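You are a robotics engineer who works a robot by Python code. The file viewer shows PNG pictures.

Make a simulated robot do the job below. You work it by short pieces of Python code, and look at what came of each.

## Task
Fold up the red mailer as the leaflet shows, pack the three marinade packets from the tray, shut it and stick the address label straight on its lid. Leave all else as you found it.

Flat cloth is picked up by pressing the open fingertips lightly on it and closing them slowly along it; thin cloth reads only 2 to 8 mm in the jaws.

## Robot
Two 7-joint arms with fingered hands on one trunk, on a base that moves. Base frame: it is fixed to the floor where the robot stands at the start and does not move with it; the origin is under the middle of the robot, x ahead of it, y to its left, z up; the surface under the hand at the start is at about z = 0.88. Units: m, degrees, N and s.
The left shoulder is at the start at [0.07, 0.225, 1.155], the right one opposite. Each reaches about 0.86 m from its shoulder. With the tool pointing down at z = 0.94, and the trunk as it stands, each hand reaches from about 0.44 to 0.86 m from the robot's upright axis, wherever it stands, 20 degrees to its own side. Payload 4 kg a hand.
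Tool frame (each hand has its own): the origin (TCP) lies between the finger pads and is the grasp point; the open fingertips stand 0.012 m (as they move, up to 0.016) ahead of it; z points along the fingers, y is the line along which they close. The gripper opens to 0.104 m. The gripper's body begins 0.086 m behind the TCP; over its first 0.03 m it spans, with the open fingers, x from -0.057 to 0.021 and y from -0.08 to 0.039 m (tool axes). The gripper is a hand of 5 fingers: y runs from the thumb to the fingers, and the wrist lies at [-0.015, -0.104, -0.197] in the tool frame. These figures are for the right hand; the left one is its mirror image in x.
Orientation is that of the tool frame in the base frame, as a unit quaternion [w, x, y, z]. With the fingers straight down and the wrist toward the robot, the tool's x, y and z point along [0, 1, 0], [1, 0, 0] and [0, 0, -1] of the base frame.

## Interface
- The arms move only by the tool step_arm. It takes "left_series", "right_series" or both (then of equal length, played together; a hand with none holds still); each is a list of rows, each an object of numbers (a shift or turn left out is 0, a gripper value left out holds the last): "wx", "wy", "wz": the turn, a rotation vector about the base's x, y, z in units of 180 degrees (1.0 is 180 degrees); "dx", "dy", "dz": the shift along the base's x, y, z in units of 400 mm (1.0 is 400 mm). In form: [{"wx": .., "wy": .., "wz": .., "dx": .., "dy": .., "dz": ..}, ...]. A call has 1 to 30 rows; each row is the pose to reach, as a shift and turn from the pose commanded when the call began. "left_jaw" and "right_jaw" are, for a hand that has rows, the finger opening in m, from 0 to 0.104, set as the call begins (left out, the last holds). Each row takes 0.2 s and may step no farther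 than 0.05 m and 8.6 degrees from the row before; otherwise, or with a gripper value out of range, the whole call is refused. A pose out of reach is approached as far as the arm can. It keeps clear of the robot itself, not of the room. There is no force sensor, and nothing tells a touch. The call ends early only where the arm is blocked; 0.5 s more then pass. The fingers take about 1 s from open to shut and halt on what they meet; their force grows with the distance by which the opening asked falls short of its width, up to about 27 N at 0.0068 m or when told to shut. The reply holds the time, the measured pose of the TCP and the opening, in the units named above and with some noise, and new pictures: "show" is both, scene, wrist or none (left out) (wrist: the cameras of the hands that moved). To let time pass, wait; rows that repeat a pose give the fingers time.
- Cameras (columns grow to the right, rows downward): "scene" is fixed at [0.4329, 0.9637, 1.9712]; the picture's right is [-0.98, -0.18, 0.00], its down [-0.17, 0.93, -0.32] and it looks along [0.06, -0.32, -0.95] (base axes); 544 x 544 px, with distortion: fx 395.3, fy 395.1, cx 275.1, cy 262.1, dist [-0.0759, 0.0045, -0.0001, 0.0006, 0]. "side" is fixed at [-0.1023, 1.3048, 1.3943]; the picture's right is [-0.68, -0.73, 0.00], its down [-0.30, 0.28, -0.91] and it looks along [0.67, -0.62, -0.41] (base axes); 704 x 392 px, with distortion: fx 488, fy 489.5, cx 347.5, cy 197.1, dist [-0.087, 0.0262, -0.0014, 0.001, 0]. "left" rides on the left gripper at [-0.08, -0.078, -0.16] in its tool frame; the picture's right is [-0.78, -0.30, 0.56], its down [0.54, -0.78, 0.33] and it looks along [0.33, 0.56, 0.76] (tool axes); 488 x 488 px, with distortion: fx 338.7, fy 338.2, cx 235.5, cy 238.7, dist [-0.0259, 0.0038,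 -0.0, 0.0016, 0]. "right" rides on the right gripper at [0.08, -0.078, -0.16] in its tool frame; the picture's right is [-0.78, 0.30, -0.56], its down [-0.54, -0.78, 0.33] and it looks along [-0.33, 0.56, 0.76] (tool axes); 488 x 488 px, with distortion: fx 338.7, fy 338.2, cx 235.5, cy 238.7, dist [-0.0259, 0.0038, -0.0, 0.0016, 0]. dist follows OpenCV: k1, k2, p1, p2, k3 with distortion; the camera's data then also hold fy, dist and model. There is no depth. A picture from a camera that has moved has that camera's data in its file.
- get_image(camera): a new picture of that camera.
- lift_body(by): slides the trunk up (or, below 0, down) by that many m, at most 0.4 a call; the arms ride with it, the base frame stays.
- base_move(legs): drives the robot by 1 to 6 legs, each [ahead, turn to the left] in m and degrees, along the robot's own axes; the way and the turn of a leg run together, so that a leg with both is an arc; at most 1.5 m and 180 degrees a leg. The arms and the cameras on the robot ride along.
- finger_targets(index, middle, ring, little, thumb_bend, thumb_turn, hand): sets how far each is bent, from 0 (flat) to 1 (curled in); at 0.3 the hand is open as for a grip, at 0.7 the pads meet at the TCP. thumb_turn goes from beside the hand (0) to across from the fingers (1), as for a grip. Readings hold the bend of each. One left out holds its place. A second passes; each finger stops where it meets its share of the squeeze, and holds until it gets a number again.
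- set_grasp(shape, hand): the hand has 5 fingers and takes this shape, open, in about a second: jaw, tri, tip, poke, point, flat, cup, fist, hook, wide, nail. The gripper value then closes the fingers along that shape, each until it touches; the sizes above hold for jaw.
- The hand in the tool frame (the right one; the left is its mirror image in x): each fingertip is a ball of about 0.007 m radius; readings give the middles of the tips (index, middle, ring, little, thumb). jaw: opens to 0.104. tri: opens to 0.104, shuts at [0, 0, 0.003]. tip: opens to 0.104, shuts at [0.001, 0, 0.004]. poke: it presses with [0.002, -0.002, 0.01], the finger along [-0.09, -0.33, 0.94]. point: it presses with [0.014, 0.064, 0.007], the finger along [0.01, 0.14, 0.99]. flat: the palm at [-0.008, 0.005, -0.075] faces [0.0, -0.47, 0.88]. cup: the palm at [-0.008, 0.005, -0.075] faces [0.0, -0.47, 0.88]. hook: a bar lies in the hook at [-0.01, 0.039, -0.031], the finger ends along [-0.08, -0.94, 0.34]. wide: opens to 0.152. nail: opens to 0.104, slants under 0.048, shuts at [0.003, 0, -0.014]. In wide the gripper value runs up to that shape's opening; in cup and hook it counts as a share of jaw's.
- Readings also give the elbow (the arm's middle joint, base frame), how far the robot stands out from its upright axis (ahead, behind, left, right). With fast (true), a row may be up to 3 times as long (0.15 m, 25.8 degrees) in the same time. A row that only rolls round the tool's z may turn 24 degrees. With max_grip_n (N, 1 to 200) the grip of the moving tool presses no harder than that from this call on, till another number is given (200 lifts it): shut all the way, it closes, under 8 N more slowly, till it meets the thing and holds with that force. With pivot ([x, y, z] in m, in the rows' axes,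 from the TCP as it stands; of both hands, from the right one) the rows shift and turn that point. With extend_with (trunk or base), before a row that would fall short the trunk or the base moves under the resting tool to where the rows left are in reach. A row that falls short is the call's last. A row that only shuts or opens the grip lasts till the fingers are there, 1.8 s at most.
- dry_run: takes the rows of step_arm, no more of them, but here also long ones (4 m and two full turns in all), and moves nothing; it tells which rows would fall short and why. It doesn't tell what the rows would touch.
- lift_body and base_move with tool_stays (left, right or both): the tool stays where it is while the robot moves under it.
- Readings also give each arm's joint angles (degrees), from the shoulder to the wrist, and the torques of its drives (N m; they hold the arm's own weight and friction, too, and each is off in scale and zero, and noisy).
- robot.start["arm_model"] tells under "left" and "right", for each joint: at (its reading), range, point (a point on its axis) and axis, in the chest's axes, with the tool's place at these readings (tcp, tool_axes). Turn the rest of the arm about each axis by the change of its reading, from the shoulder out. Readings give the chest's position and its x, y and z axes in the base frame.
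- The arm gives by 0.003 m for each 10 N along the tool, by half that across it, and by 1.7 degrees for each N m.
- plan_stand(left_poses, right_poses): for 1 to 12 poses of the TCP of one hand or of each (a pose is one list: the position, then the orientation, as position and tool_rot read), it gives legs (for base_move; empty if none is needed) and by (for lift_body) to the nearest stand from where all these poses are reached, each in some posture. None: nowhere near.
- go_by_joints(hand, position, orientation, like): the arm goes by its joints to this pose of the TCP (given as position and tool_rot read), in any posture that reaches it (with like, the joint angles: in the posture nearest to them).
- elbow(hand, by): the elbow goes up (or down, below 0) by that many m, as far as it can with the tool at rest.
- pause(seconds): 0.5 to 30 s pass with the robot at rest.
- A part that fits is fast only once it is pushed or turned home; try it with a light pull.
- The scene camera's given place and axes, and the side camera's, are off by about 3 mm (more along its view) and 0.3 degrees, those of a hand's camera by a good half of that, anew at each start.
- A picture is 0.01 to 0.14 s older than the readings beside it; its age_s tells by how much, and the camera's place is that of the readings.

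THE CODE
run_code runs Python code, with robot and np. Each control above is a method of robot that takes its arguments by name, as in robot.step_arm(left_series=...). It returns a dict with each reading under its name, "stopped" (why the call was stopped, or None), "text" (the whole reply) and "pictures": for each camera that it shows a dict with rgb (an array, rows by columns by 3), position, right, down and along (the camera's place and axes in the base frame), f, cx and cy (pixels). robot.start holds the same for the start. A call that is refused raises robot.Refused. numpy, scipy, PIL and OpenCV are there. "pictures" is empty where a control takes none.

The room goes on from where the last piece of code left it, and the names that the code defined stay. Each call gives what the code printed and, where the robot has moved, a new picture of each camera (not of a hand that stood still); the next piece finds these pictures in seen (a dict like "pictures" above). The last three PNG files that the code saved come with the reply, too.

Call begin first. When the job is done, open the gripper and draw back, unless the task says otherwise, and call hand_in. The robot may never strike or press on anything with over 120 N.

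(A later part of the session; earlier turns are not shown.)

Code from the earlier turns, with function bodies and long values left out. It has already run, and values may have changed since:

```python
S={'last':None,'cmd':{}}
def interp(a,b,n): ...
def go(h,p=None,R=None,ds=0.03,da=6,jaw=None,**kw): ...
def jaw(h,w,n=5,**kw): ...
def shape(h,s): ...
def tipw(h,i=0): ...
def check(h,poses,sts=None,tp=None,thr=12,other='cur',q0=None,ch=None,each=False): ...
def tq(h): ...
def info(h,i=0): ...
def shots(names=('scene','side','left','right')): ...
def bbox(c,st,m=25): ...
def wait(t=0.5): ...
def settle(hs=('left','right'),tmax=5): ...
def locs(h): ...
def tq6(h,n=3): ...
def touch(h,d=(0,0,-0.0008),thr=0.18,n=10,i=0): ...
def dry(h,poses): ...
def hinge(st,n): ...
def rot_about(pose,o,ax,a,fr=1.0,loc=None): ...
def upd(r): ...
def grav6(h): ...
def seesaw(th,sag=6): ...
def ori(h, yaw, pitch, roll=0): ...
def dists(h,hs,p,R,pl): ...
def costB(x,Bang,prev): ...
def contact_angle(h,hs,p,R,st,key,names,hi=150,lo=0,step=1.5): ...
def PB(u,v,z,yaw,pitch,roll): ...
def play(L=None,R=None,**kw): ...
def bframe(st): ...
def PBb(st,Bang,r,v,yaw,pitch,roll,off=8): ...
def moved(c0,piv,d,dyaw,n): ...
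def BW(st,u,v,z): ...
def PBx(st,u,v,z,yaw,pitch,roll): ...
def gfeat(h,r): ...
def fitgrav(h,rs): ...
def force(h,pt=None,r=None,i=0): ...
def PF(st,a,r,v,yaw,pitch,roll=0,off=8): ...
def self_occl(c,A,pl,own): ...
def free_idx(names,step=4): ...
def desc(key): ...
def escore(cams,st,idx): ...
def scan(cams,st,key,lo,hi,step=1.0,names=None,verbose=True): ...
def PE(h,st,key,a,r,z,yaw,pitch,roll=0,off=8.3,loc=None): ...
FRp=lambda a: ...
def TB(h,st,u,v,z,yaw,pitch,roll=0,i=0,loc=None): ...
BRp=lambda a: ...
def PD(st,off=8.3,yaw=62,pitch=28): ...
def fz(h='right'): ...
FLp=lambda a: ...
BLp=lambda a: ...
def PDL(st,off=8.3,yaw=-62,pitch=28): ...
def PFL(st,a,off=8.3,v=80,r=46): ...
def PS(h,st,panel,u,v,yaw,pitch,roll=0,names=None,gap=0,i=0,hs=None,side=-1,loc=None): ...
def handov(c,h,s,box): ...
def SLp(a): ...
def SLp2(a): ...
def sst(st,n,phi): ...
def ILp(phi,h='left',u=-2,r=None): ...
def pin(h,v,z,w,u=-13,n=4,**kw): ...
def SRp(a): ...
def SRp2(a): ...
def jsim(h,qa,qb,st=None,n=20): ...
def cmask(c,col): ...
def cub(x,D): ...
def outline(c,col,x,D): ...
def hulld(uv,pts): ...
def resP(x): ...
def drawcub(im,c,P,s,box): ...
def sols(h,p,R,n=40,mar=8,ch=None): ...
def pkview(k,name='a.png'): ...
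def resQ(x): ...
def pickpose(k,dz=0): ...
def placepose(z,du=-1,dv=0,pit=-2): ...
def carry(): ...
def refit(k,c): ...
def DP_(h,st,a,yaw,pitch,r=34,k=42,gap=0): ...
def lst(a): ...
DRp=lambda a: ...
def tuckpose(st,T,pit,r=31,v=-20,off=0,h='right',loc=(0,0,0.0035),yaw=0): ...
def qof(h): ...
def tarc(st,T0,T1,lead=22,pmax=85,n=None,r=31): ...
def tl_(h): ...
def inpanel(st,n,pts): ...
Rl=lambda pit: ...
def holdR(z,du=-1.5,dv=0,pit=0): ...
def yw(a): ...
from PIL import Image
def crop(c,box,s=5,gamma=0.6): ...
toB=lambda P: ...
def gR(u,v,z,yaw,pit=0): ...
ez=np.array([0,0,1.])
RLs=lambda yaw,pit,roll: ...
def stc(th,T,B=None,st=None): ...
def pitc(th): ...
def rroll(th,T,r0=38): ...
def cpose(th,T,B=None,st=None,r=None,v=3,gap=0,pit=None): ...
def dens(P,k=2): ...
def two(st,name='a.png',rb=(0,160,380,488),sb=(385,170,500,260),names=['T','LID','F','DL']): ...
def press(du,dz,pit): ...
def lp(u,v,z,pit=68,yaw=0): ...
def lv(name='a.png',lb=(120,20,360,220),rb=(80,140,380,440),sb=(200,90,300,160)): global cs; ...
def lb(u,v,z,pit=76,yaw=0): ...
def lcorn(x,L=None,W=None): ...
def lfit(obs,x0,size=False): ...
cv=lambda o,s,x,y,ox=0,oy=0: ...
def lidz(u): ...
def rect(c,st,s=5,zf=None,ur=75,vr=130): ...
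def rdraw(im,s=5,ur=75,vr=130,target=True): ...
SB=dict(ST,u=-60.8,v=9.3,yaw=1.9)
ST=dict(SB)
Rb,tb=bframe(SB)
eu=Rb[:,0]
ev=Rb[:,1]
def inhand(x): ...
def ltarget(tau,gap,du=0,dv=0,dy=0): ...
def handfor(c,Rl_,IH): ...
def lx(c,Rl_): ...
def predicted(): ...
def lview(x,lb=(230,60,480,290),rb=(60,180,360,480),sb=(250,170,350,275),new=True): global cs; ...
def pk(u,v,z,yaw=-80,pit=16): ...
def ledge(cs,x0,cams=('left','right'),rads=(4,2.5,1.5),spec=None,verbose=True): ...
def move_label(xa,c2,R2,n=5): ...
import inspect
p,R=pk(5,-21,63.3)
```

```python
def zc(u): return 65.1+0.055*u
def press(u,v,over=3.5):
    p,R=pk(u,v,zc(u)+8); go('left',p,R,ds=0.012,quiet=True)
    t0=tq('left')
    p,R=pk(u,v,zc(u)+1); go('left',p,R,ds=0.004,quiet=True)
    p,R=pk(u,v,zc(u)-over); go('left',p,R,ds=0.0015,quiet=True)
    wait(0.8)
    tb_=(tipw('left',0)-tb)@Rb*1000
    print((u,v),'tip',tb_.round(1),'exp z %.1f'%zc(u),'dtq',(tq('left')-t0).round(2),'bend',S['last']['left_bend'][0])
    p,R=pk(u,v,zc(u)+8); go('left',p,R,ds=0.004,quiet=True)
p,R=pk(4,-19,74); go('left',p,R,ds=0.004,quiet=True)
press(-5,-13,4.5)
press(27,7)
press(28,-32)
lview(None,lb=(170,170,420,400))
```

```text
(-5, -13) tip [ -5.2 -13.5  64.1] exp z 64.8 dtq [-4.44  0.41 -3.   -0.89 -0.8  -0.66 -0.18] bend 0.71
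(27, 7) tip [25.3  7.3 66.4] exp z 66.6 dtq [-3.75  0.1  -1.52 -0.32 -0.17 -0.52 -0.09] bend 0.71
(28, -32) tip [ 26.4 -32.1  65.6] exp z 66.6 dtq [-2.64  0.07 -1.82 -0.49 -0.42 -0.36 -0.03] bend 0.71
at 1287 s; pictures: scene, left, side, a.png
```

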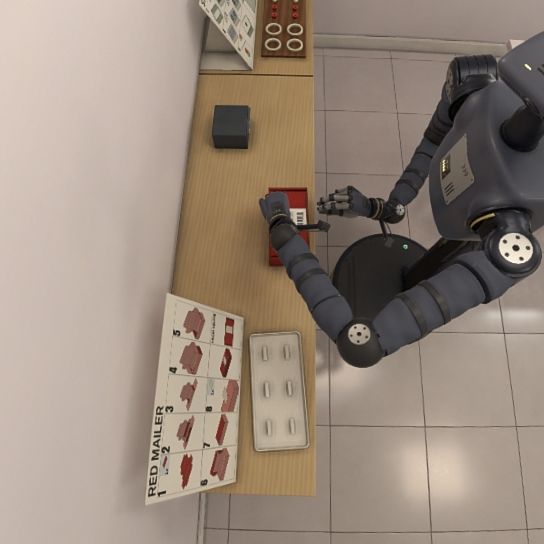

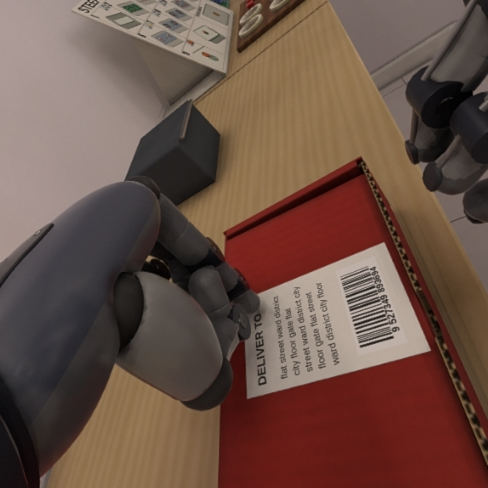

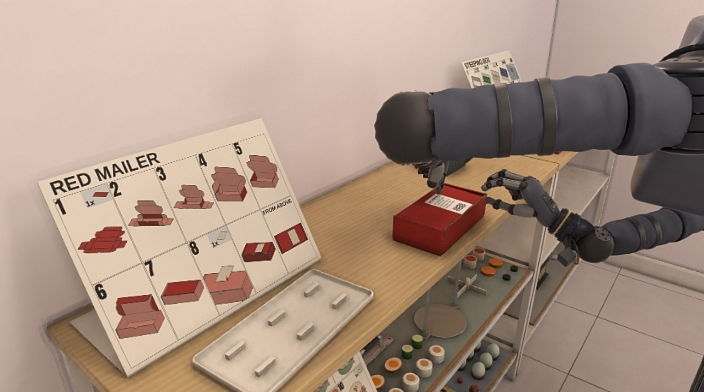

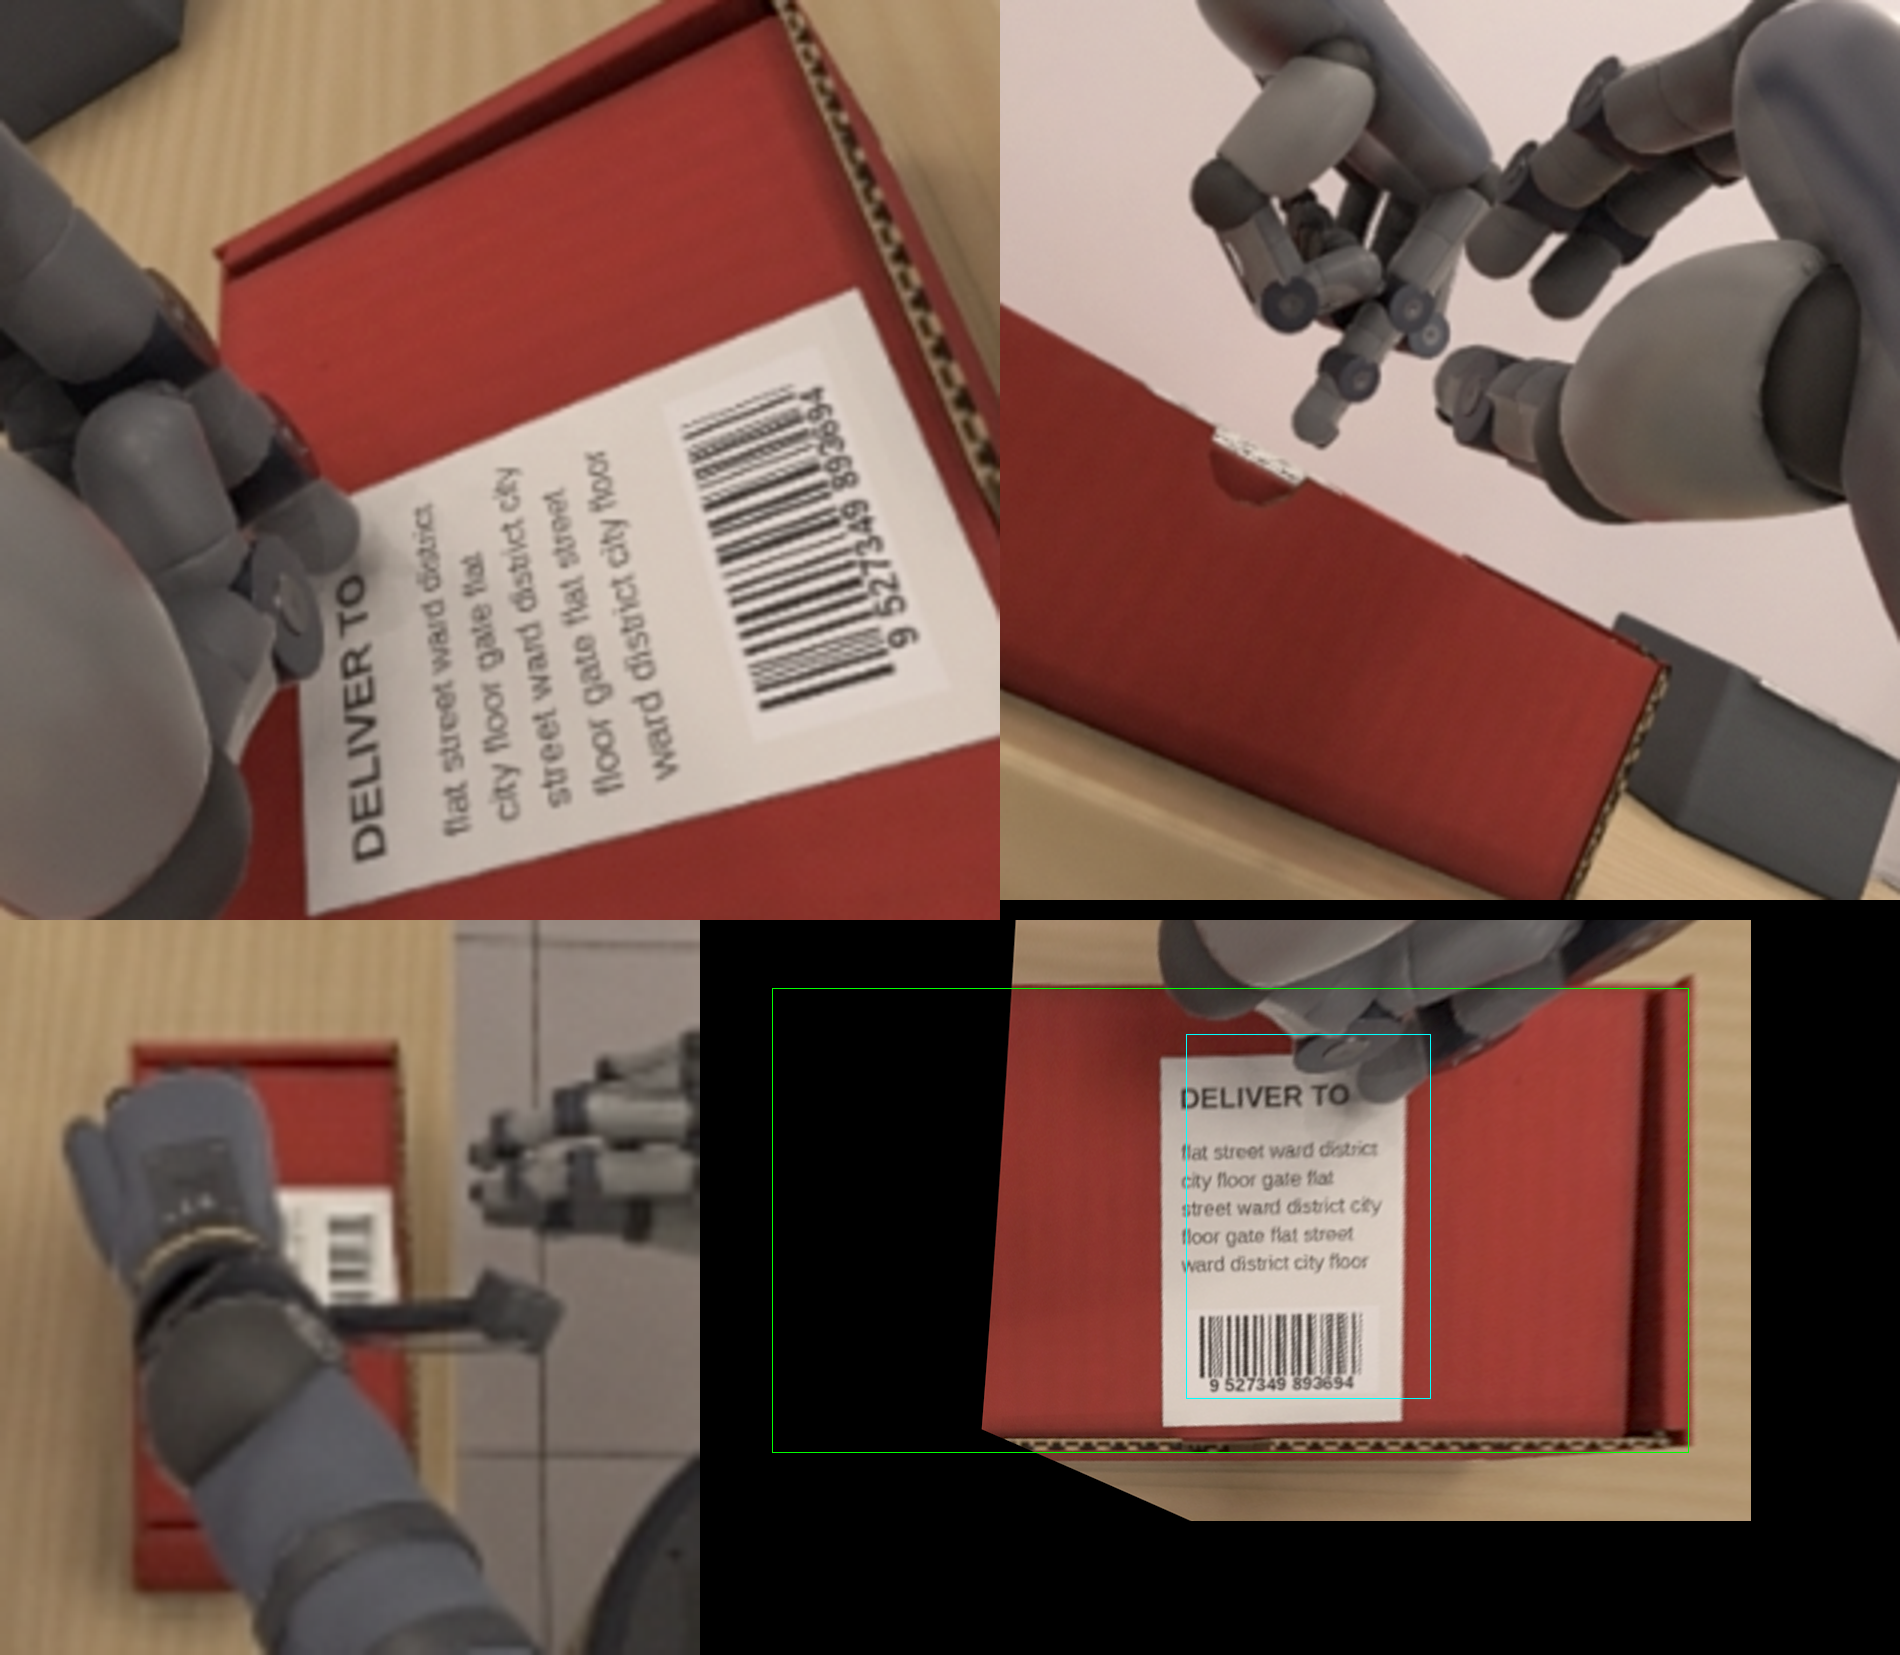

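```python
p,R=S['cmd']['right']
tgt=p-ev*0.09-eu*0.01+ez*0.02
print(dry('right',[(tgt,R)]))
```

```text
dry: every row is in reach
right fingertips at the last pose, as now bent (base frame): [[0.395, 0.364, 1.015], [0.398, 0.347, 1.015], [0.328, 0.319, 1.007], [0.325, 0.307, 1.007], [0.388, 0.356, 0.987]]
None
at 1287 s; pictures: scene, side
```

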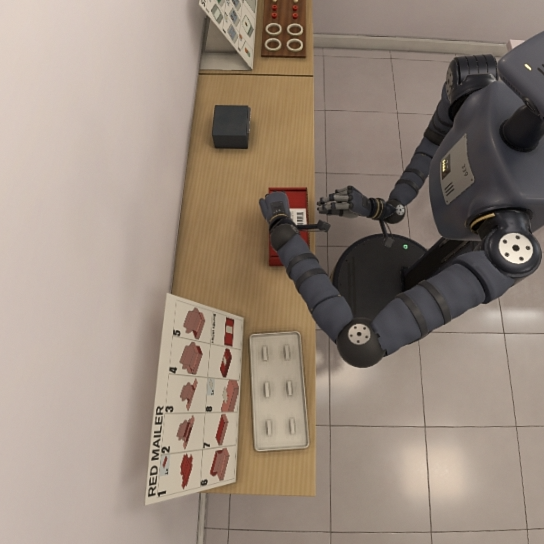

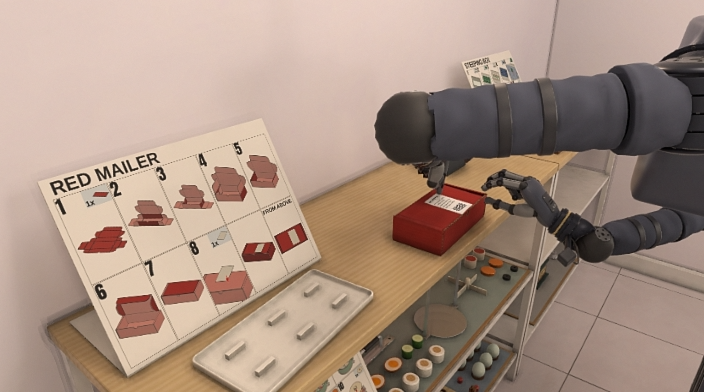

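```python
go('right',tgt,R,ds=0.015,quiet=True)
press(-5,-33,3)
press(-34,-32,3)
press(-35,-13,3)
press(-35,6,3)
press(-5,7,3)
press(27,-13,3)
p,R=pk(27,-13,95); go('left',p,R,ds=0.01,quiet=True)
lview(None,lb=(170,170,420,400))
```

```text
(-5, -33) tip [ -6.6 -32.2  64.1] exp z 64.8 dtq [-2.    0.03 -1.94  0.09 -0.4  -0.52 -0.1 ] bend 0.71
(-34, -32) tip [-35.7 -32.6  62.5] exp z 63.2 dtq [-2.13 -1.29 -1.64 -0.24 -0.29 -0.4   0.01] bend 0.71
(-35, -13) tip [-36.6 -13.2  61.6] exp z 63.2 dtq [-2.43 -0.48 -1.26 -0.43 -0.01 -0.56 -0.23] bend 0.71
(-35, 6) tip [-35.1   5.7  62.2] exp z 63.2 dtq [-3.1  -0.14 -2.28  0.27 -0.38 -0.63 -0.09] bend 0.7
(-5, 7) tip [-5.9  7.6 63.8] exp z 64.8 dtq [-2.57 -0.06 -1.35 -0.86 -0.26 -0.43 -0.14] bend 0.71
(27, -13) tip [ 25.7 -14.3  66.6] exp z 66.6 dtq [-1.43  0.88 -1.23 -0.5  -0.34 -0.29 -0.13] bend 0.71
at 1318 s; pictures: scene, right, left, side, a.png
```

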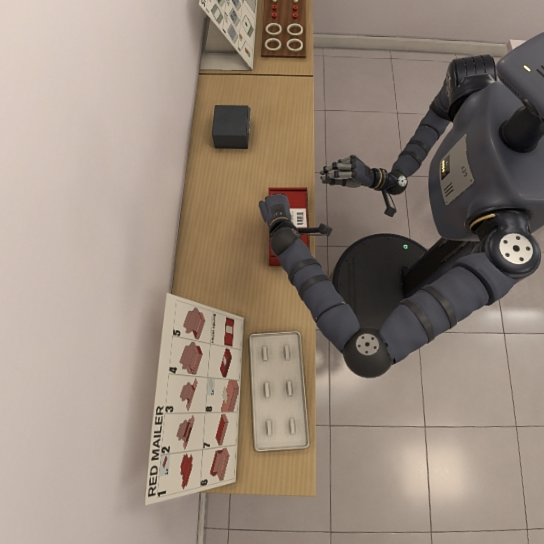

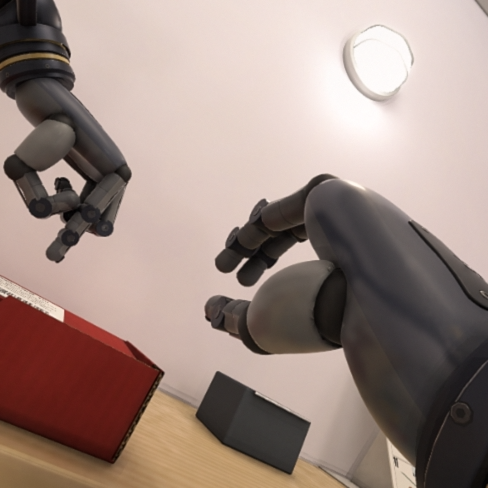

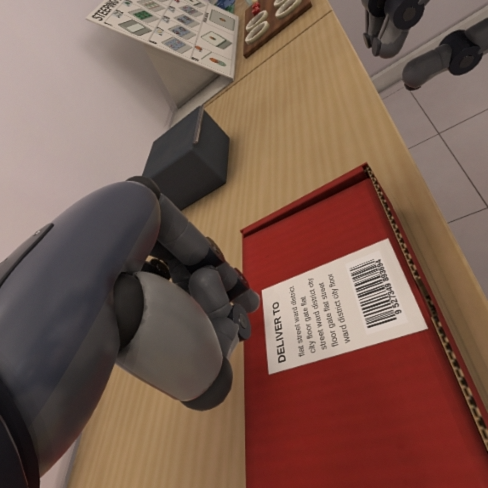

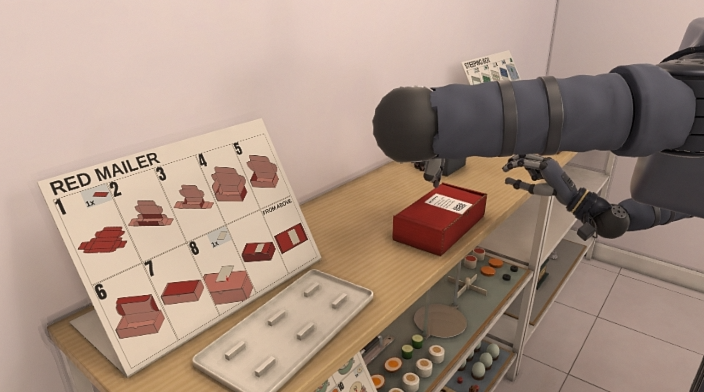

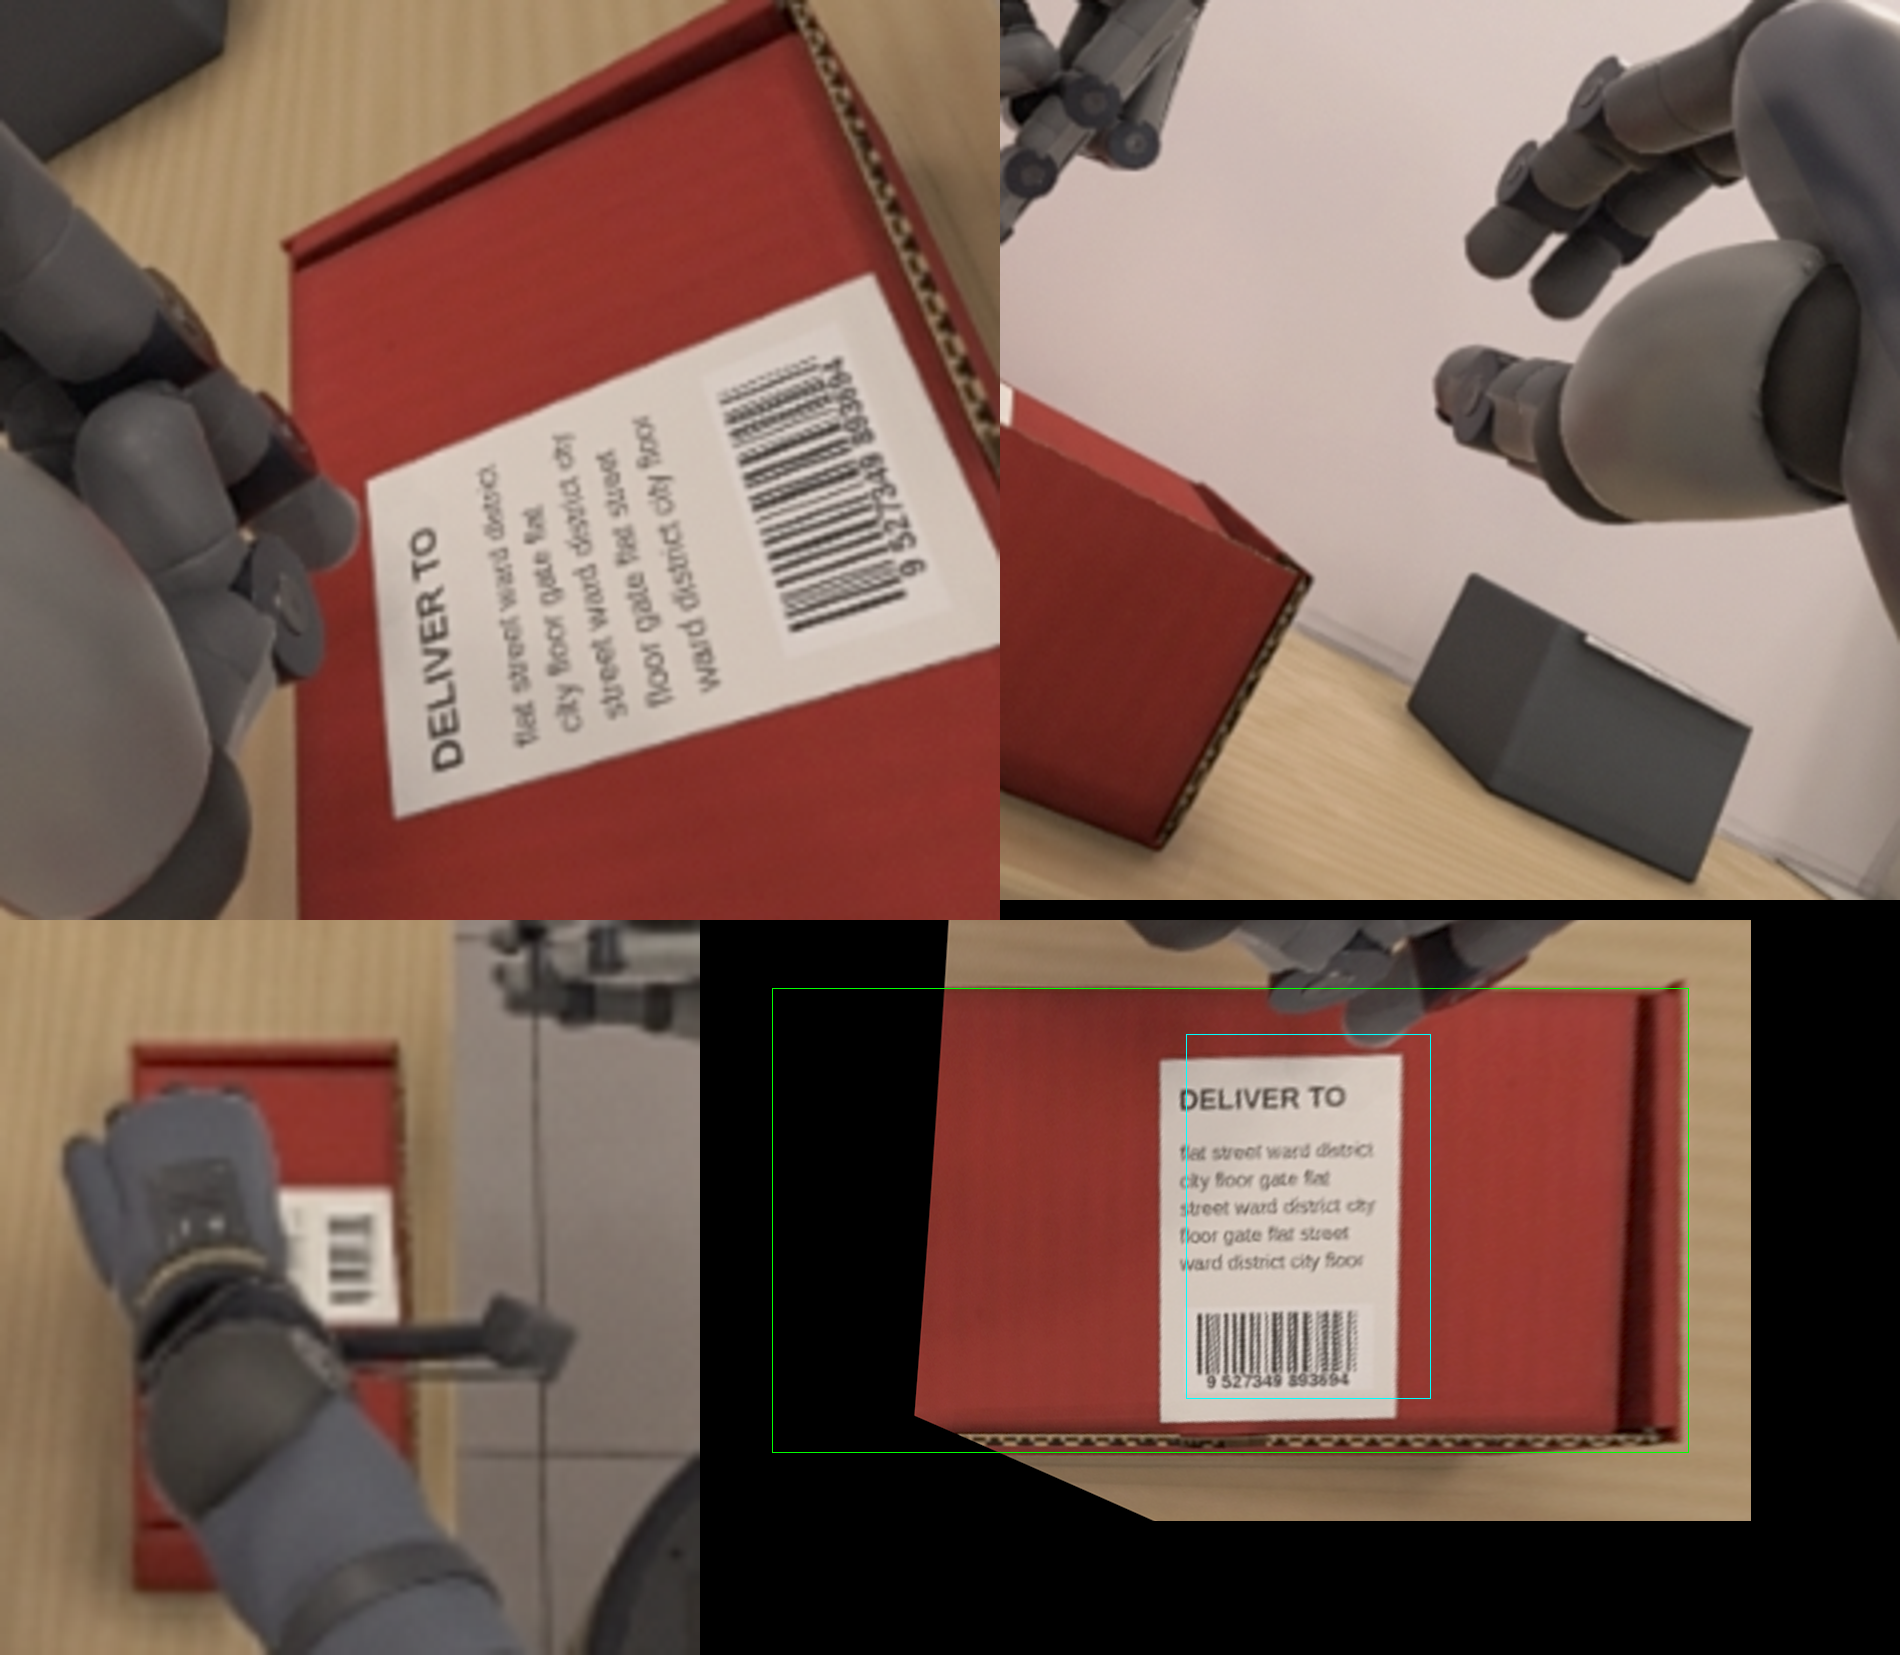

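```python
u,v=-4,-13
p,R=pk(u,v,zc(u)+8); go('left',p,R,ds=0.012,quiet=True)
t0=tq('left')
for o in (-1,3,5,6.3):
    p,R=pk(u,v,zc(u)-o); go('left',p,R,ds=0.002,quiet=True)
    print(o,'tip',((tipw('left',0)-tb)@Rb*1000).round(1),'dtq',(tq('left')-t0).round(2),'bend',S['last']['left_bend'][0])
    if ((tipw('left',0)-tb)@Rb*1000)[2]<zc(u)-2.5: break
wait(1.6)
p,R=pk(u,v,zc(u)+8); go('left',p,R,ds=0.003,quiet=True)
p,R=pk(45,-13,150); go('left',p,R,ds=0.015,quiet=True)
lview(None,lb=(170,170,420,400))
```

```text
-1 tip [ -5.4 -13.   66.1] dtq [-0.02 -0.48  0.06 -0.11  0.02  0.04 -0.08] bend 0.71
3 tip [ -5.6 -13.   64.3] dtq [-3.04 -0.27 -1.3  -0.19 -0.14 -0.5  -0.2 ] bend 0.71
5 tip [ -5.5 -13.3  64.4] dtq [-3.71 -0.57 -2.02 -0.17 -0.18 -0.72 -0.13] bend 0.71
6.3 tip [ -5.4 -13.6  64.4] dtq [-5.42  0.1  -2.96 -0.77 -0.29 -1.02 -0.3 ] bend 0.71
at 1326 s; pictures: scene, left, side, a.png
```

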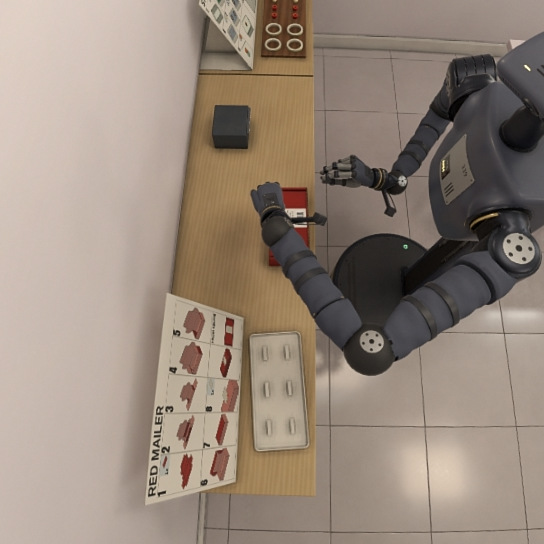

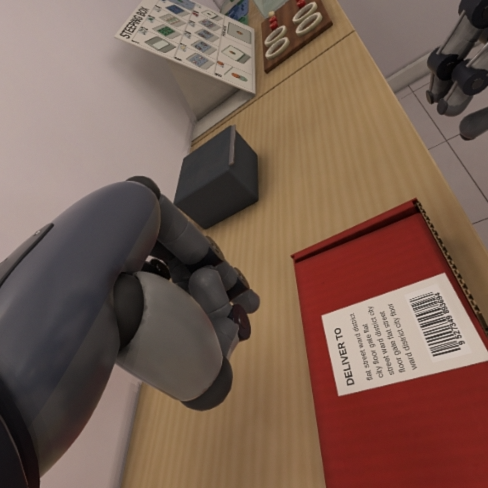

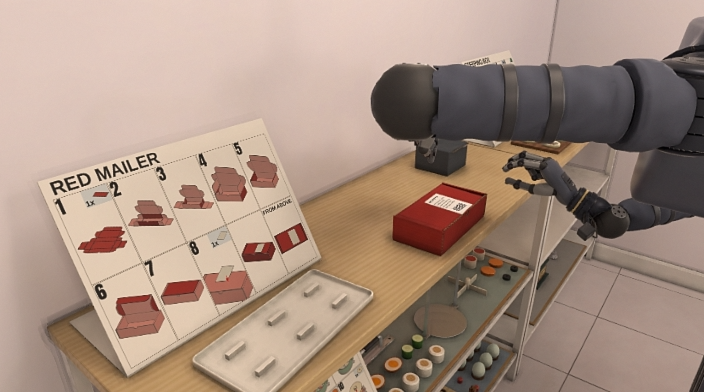

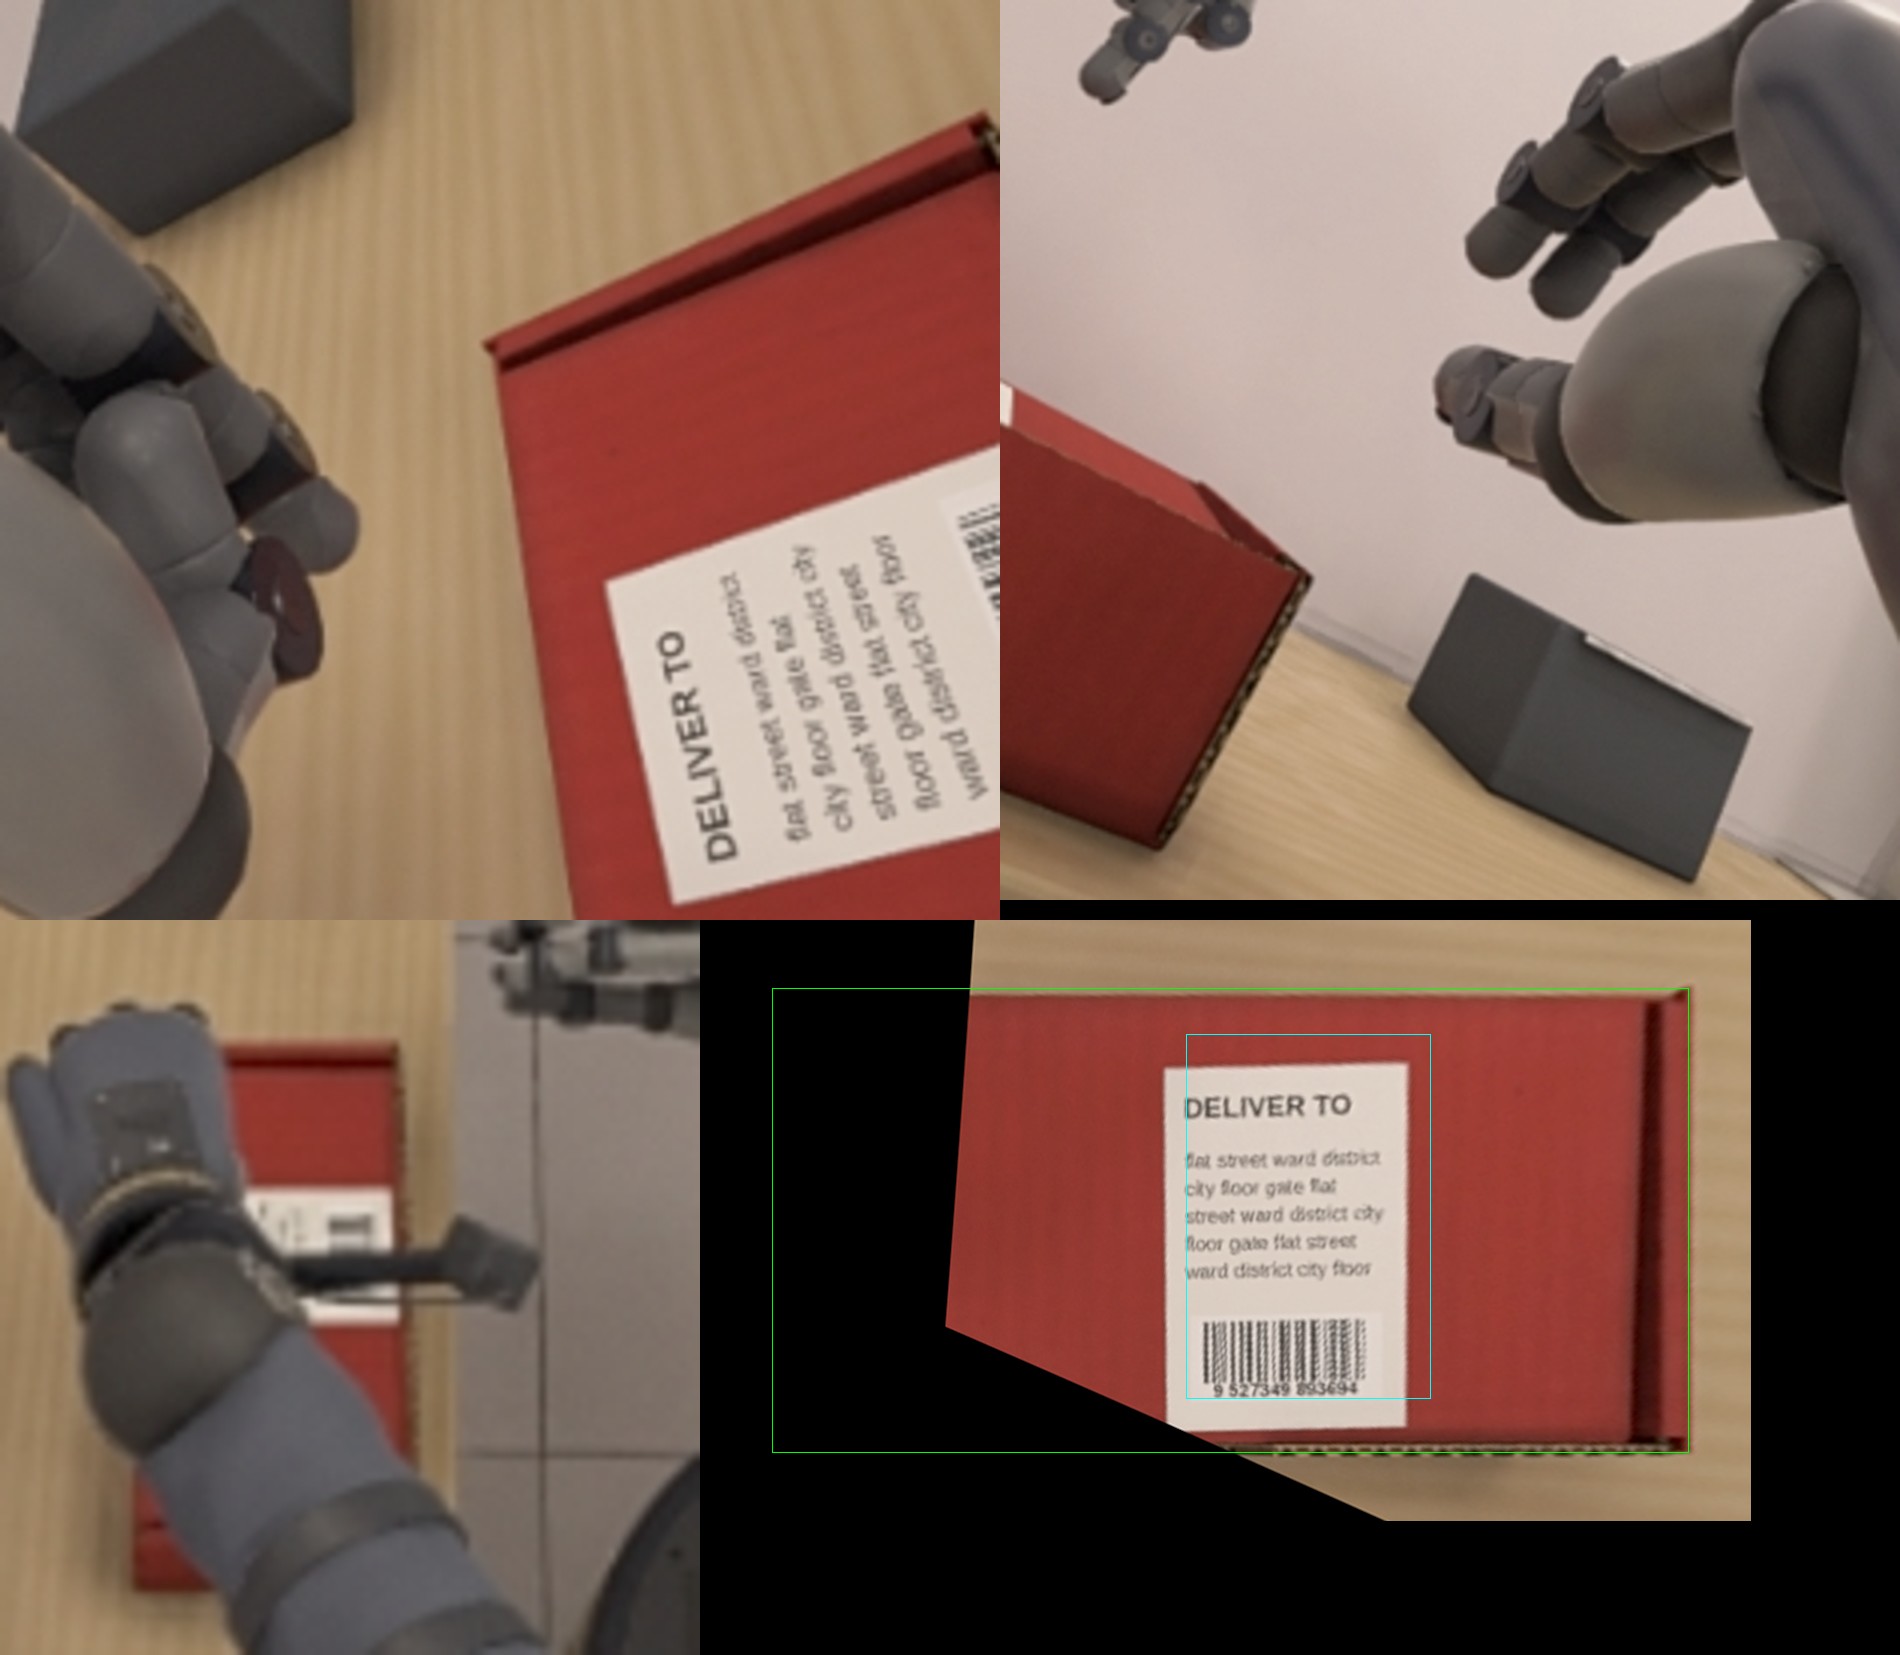

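```python
P1=pk(20,60,200,yaw=-65,pit=20)
P2=pk(-70,190,210,yaw=-35,pit=30)
ps=interp(S['cmd']['left'],P1)+interp(P1,P2) if False else [P1,P2]
dry('left',ps)
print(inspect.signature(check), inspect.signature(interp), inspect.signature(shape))
print(check('left',ps,ST))
```

```text
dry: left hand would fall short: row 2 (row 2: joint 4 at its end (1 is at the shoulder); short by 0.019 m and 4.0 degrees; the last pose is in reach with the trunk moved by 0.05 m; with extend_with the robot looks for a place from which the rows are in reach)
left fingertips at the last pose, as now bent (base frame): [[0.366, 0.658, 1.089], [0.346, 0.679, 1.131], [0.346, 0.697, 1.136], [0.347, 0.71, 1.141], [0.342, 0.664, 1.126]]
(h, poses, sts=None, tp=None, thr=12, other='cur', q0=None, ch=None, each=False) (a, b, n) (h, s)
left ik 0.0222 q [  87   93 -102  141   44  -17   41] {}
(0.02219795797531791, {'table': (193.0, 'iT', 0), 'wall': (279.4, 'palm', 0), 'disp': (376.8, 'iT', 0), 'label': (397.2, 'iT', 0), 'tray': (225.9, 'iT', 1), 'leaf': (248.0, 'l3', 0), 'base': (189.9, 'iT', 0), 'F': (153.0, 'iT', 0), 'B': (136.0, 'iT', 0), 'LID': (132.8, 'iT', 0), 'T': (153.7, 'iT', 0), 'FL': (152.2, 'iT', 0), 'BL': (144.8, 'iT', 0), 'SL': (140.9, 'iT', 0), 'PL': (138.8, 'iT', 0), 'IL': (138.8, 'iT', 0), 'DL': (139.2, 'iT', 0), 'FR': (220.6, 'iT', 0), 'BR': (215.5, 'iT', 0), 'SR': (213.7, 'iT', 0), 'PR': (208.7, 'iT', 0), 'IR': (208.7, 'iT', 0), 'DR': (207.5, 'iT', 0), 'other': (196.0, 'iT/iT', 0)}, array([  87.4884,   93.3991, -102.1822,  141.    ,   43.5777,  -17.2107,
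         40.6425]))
at 1326 s; pictures: scene, side
```

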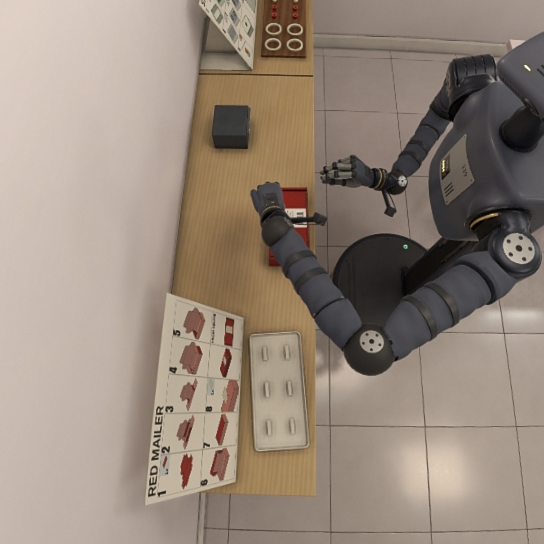

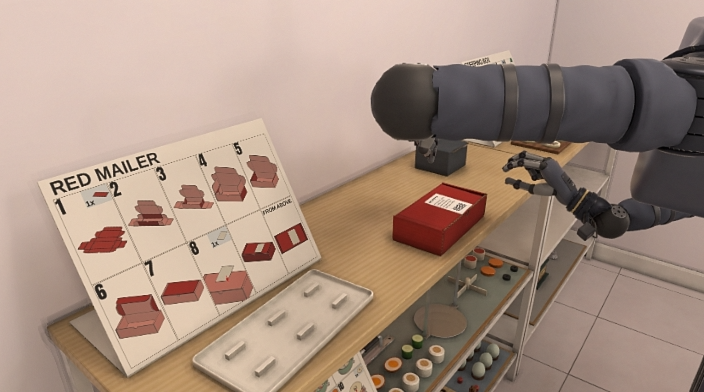

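```python
P2=pk(-10,170,220,yaw=-55,pit=20)
dry('left',[P1,P2])
r=check('left',[P1,P2],ST); print({k:v[0] for k,v in r[1].items() if k in('table','leaf','tray','LID','other','wall')})
p,R=S['cmd']['right']
Q1=(p-ev*0.06+ez*0.09,R)
dry('right',[Q1])
```

```text
dry: every row is in reach
left fingertips at the last pose, as now bent (base frame): [[0.429, 0.649, 1.099], [0.423, 0.671, 1.145], [0.429, 0.687, 1.151], [0.435, 0.698, 1.157], [0.413, 0.659, 1.139]]
left ik 0.0001 q [ 116   75 -122  125  103  -24  -13] {}
{'table': 193.0, 'wall': 279.4, 'tray': 243.4, 'leaf': 228.2, 'LID': 132.8, 'other': 196.0}
dry: every row is in reach
right fingertips at the last pose, as now bent (base frame): [[0.406, 0.305, 1.105], [0.409, 0.288, 1.105], [0.338, 0.26, 1.097], [0.335, 0.248, 1.097], [0.399, 0.297, 1.077]]
at 1326 s; pictures: scene, side
```

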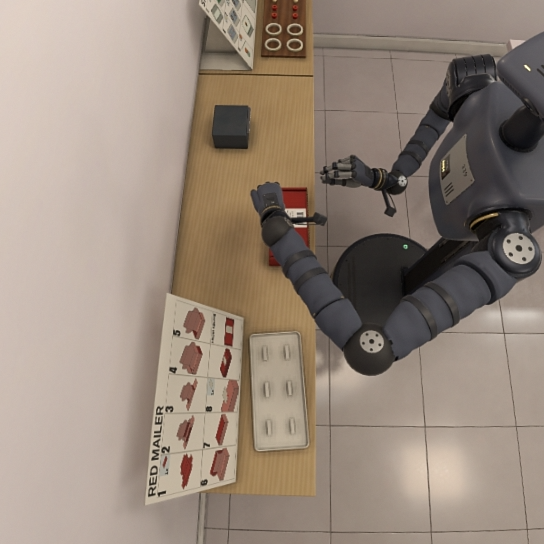

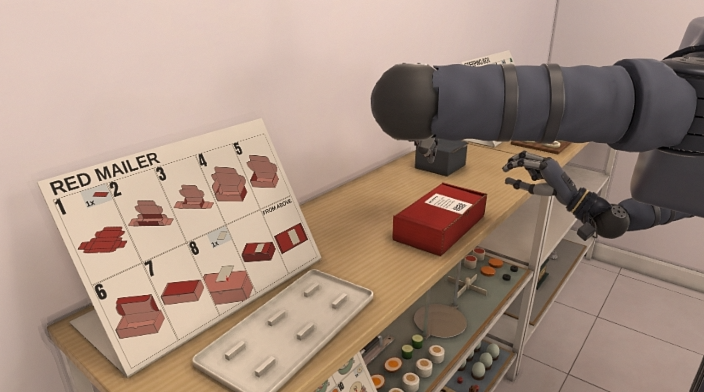

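```python
go('left',*P1,ds=0.02,da=4,quiet=True)
go('left',*P2,ds=0.02,da=4,quiet=True)
go('right',*Q1,ds=0.02,quiet=True)
shape('left','jaw'); shape('right','jaw')
jaw('left',0.1,max_grip_n=200); jaw('right',0.1,max_grip_n=200)
robot.pause(seconds=5)
cs=shots()
a=Image.fromarray(robot.start['pictures']['scene']['rgb']).crop((130,40,350,520)).resize((660,1440),Image.LANCZOS)
b=Image.fromarray(cs['scene']['rgb']).crop((130,40,350,520)).resize((660,1440),Image.LANCZOS)
im=Image.new('RGB',(1320,1440)); im.paste(a,(0,0)); im.paste(b,(660,0)); im.save('a.png')
s1=Image.fromarray(cs['side']['rgb']).crop((370,160,520,270)).resize((900,660),Image.LANCZOS)
s2=Image.fromarray(rdraw(rect(cs['scene'],SB,s=4),s=4))
s3=Image.fromarray(cs['left']['rgb']).resize((976,976),Image.LANCZOS)
im=Image.new('RGB',(1960,1300)); im.paste(s1,(0,0)); im.paste(s2,(0,670)); im.paste(s3,(980,0)); im.save('b.png')
```

```text
at 1340 s; pictures: scene, right, left, side, a.png, b.png
```

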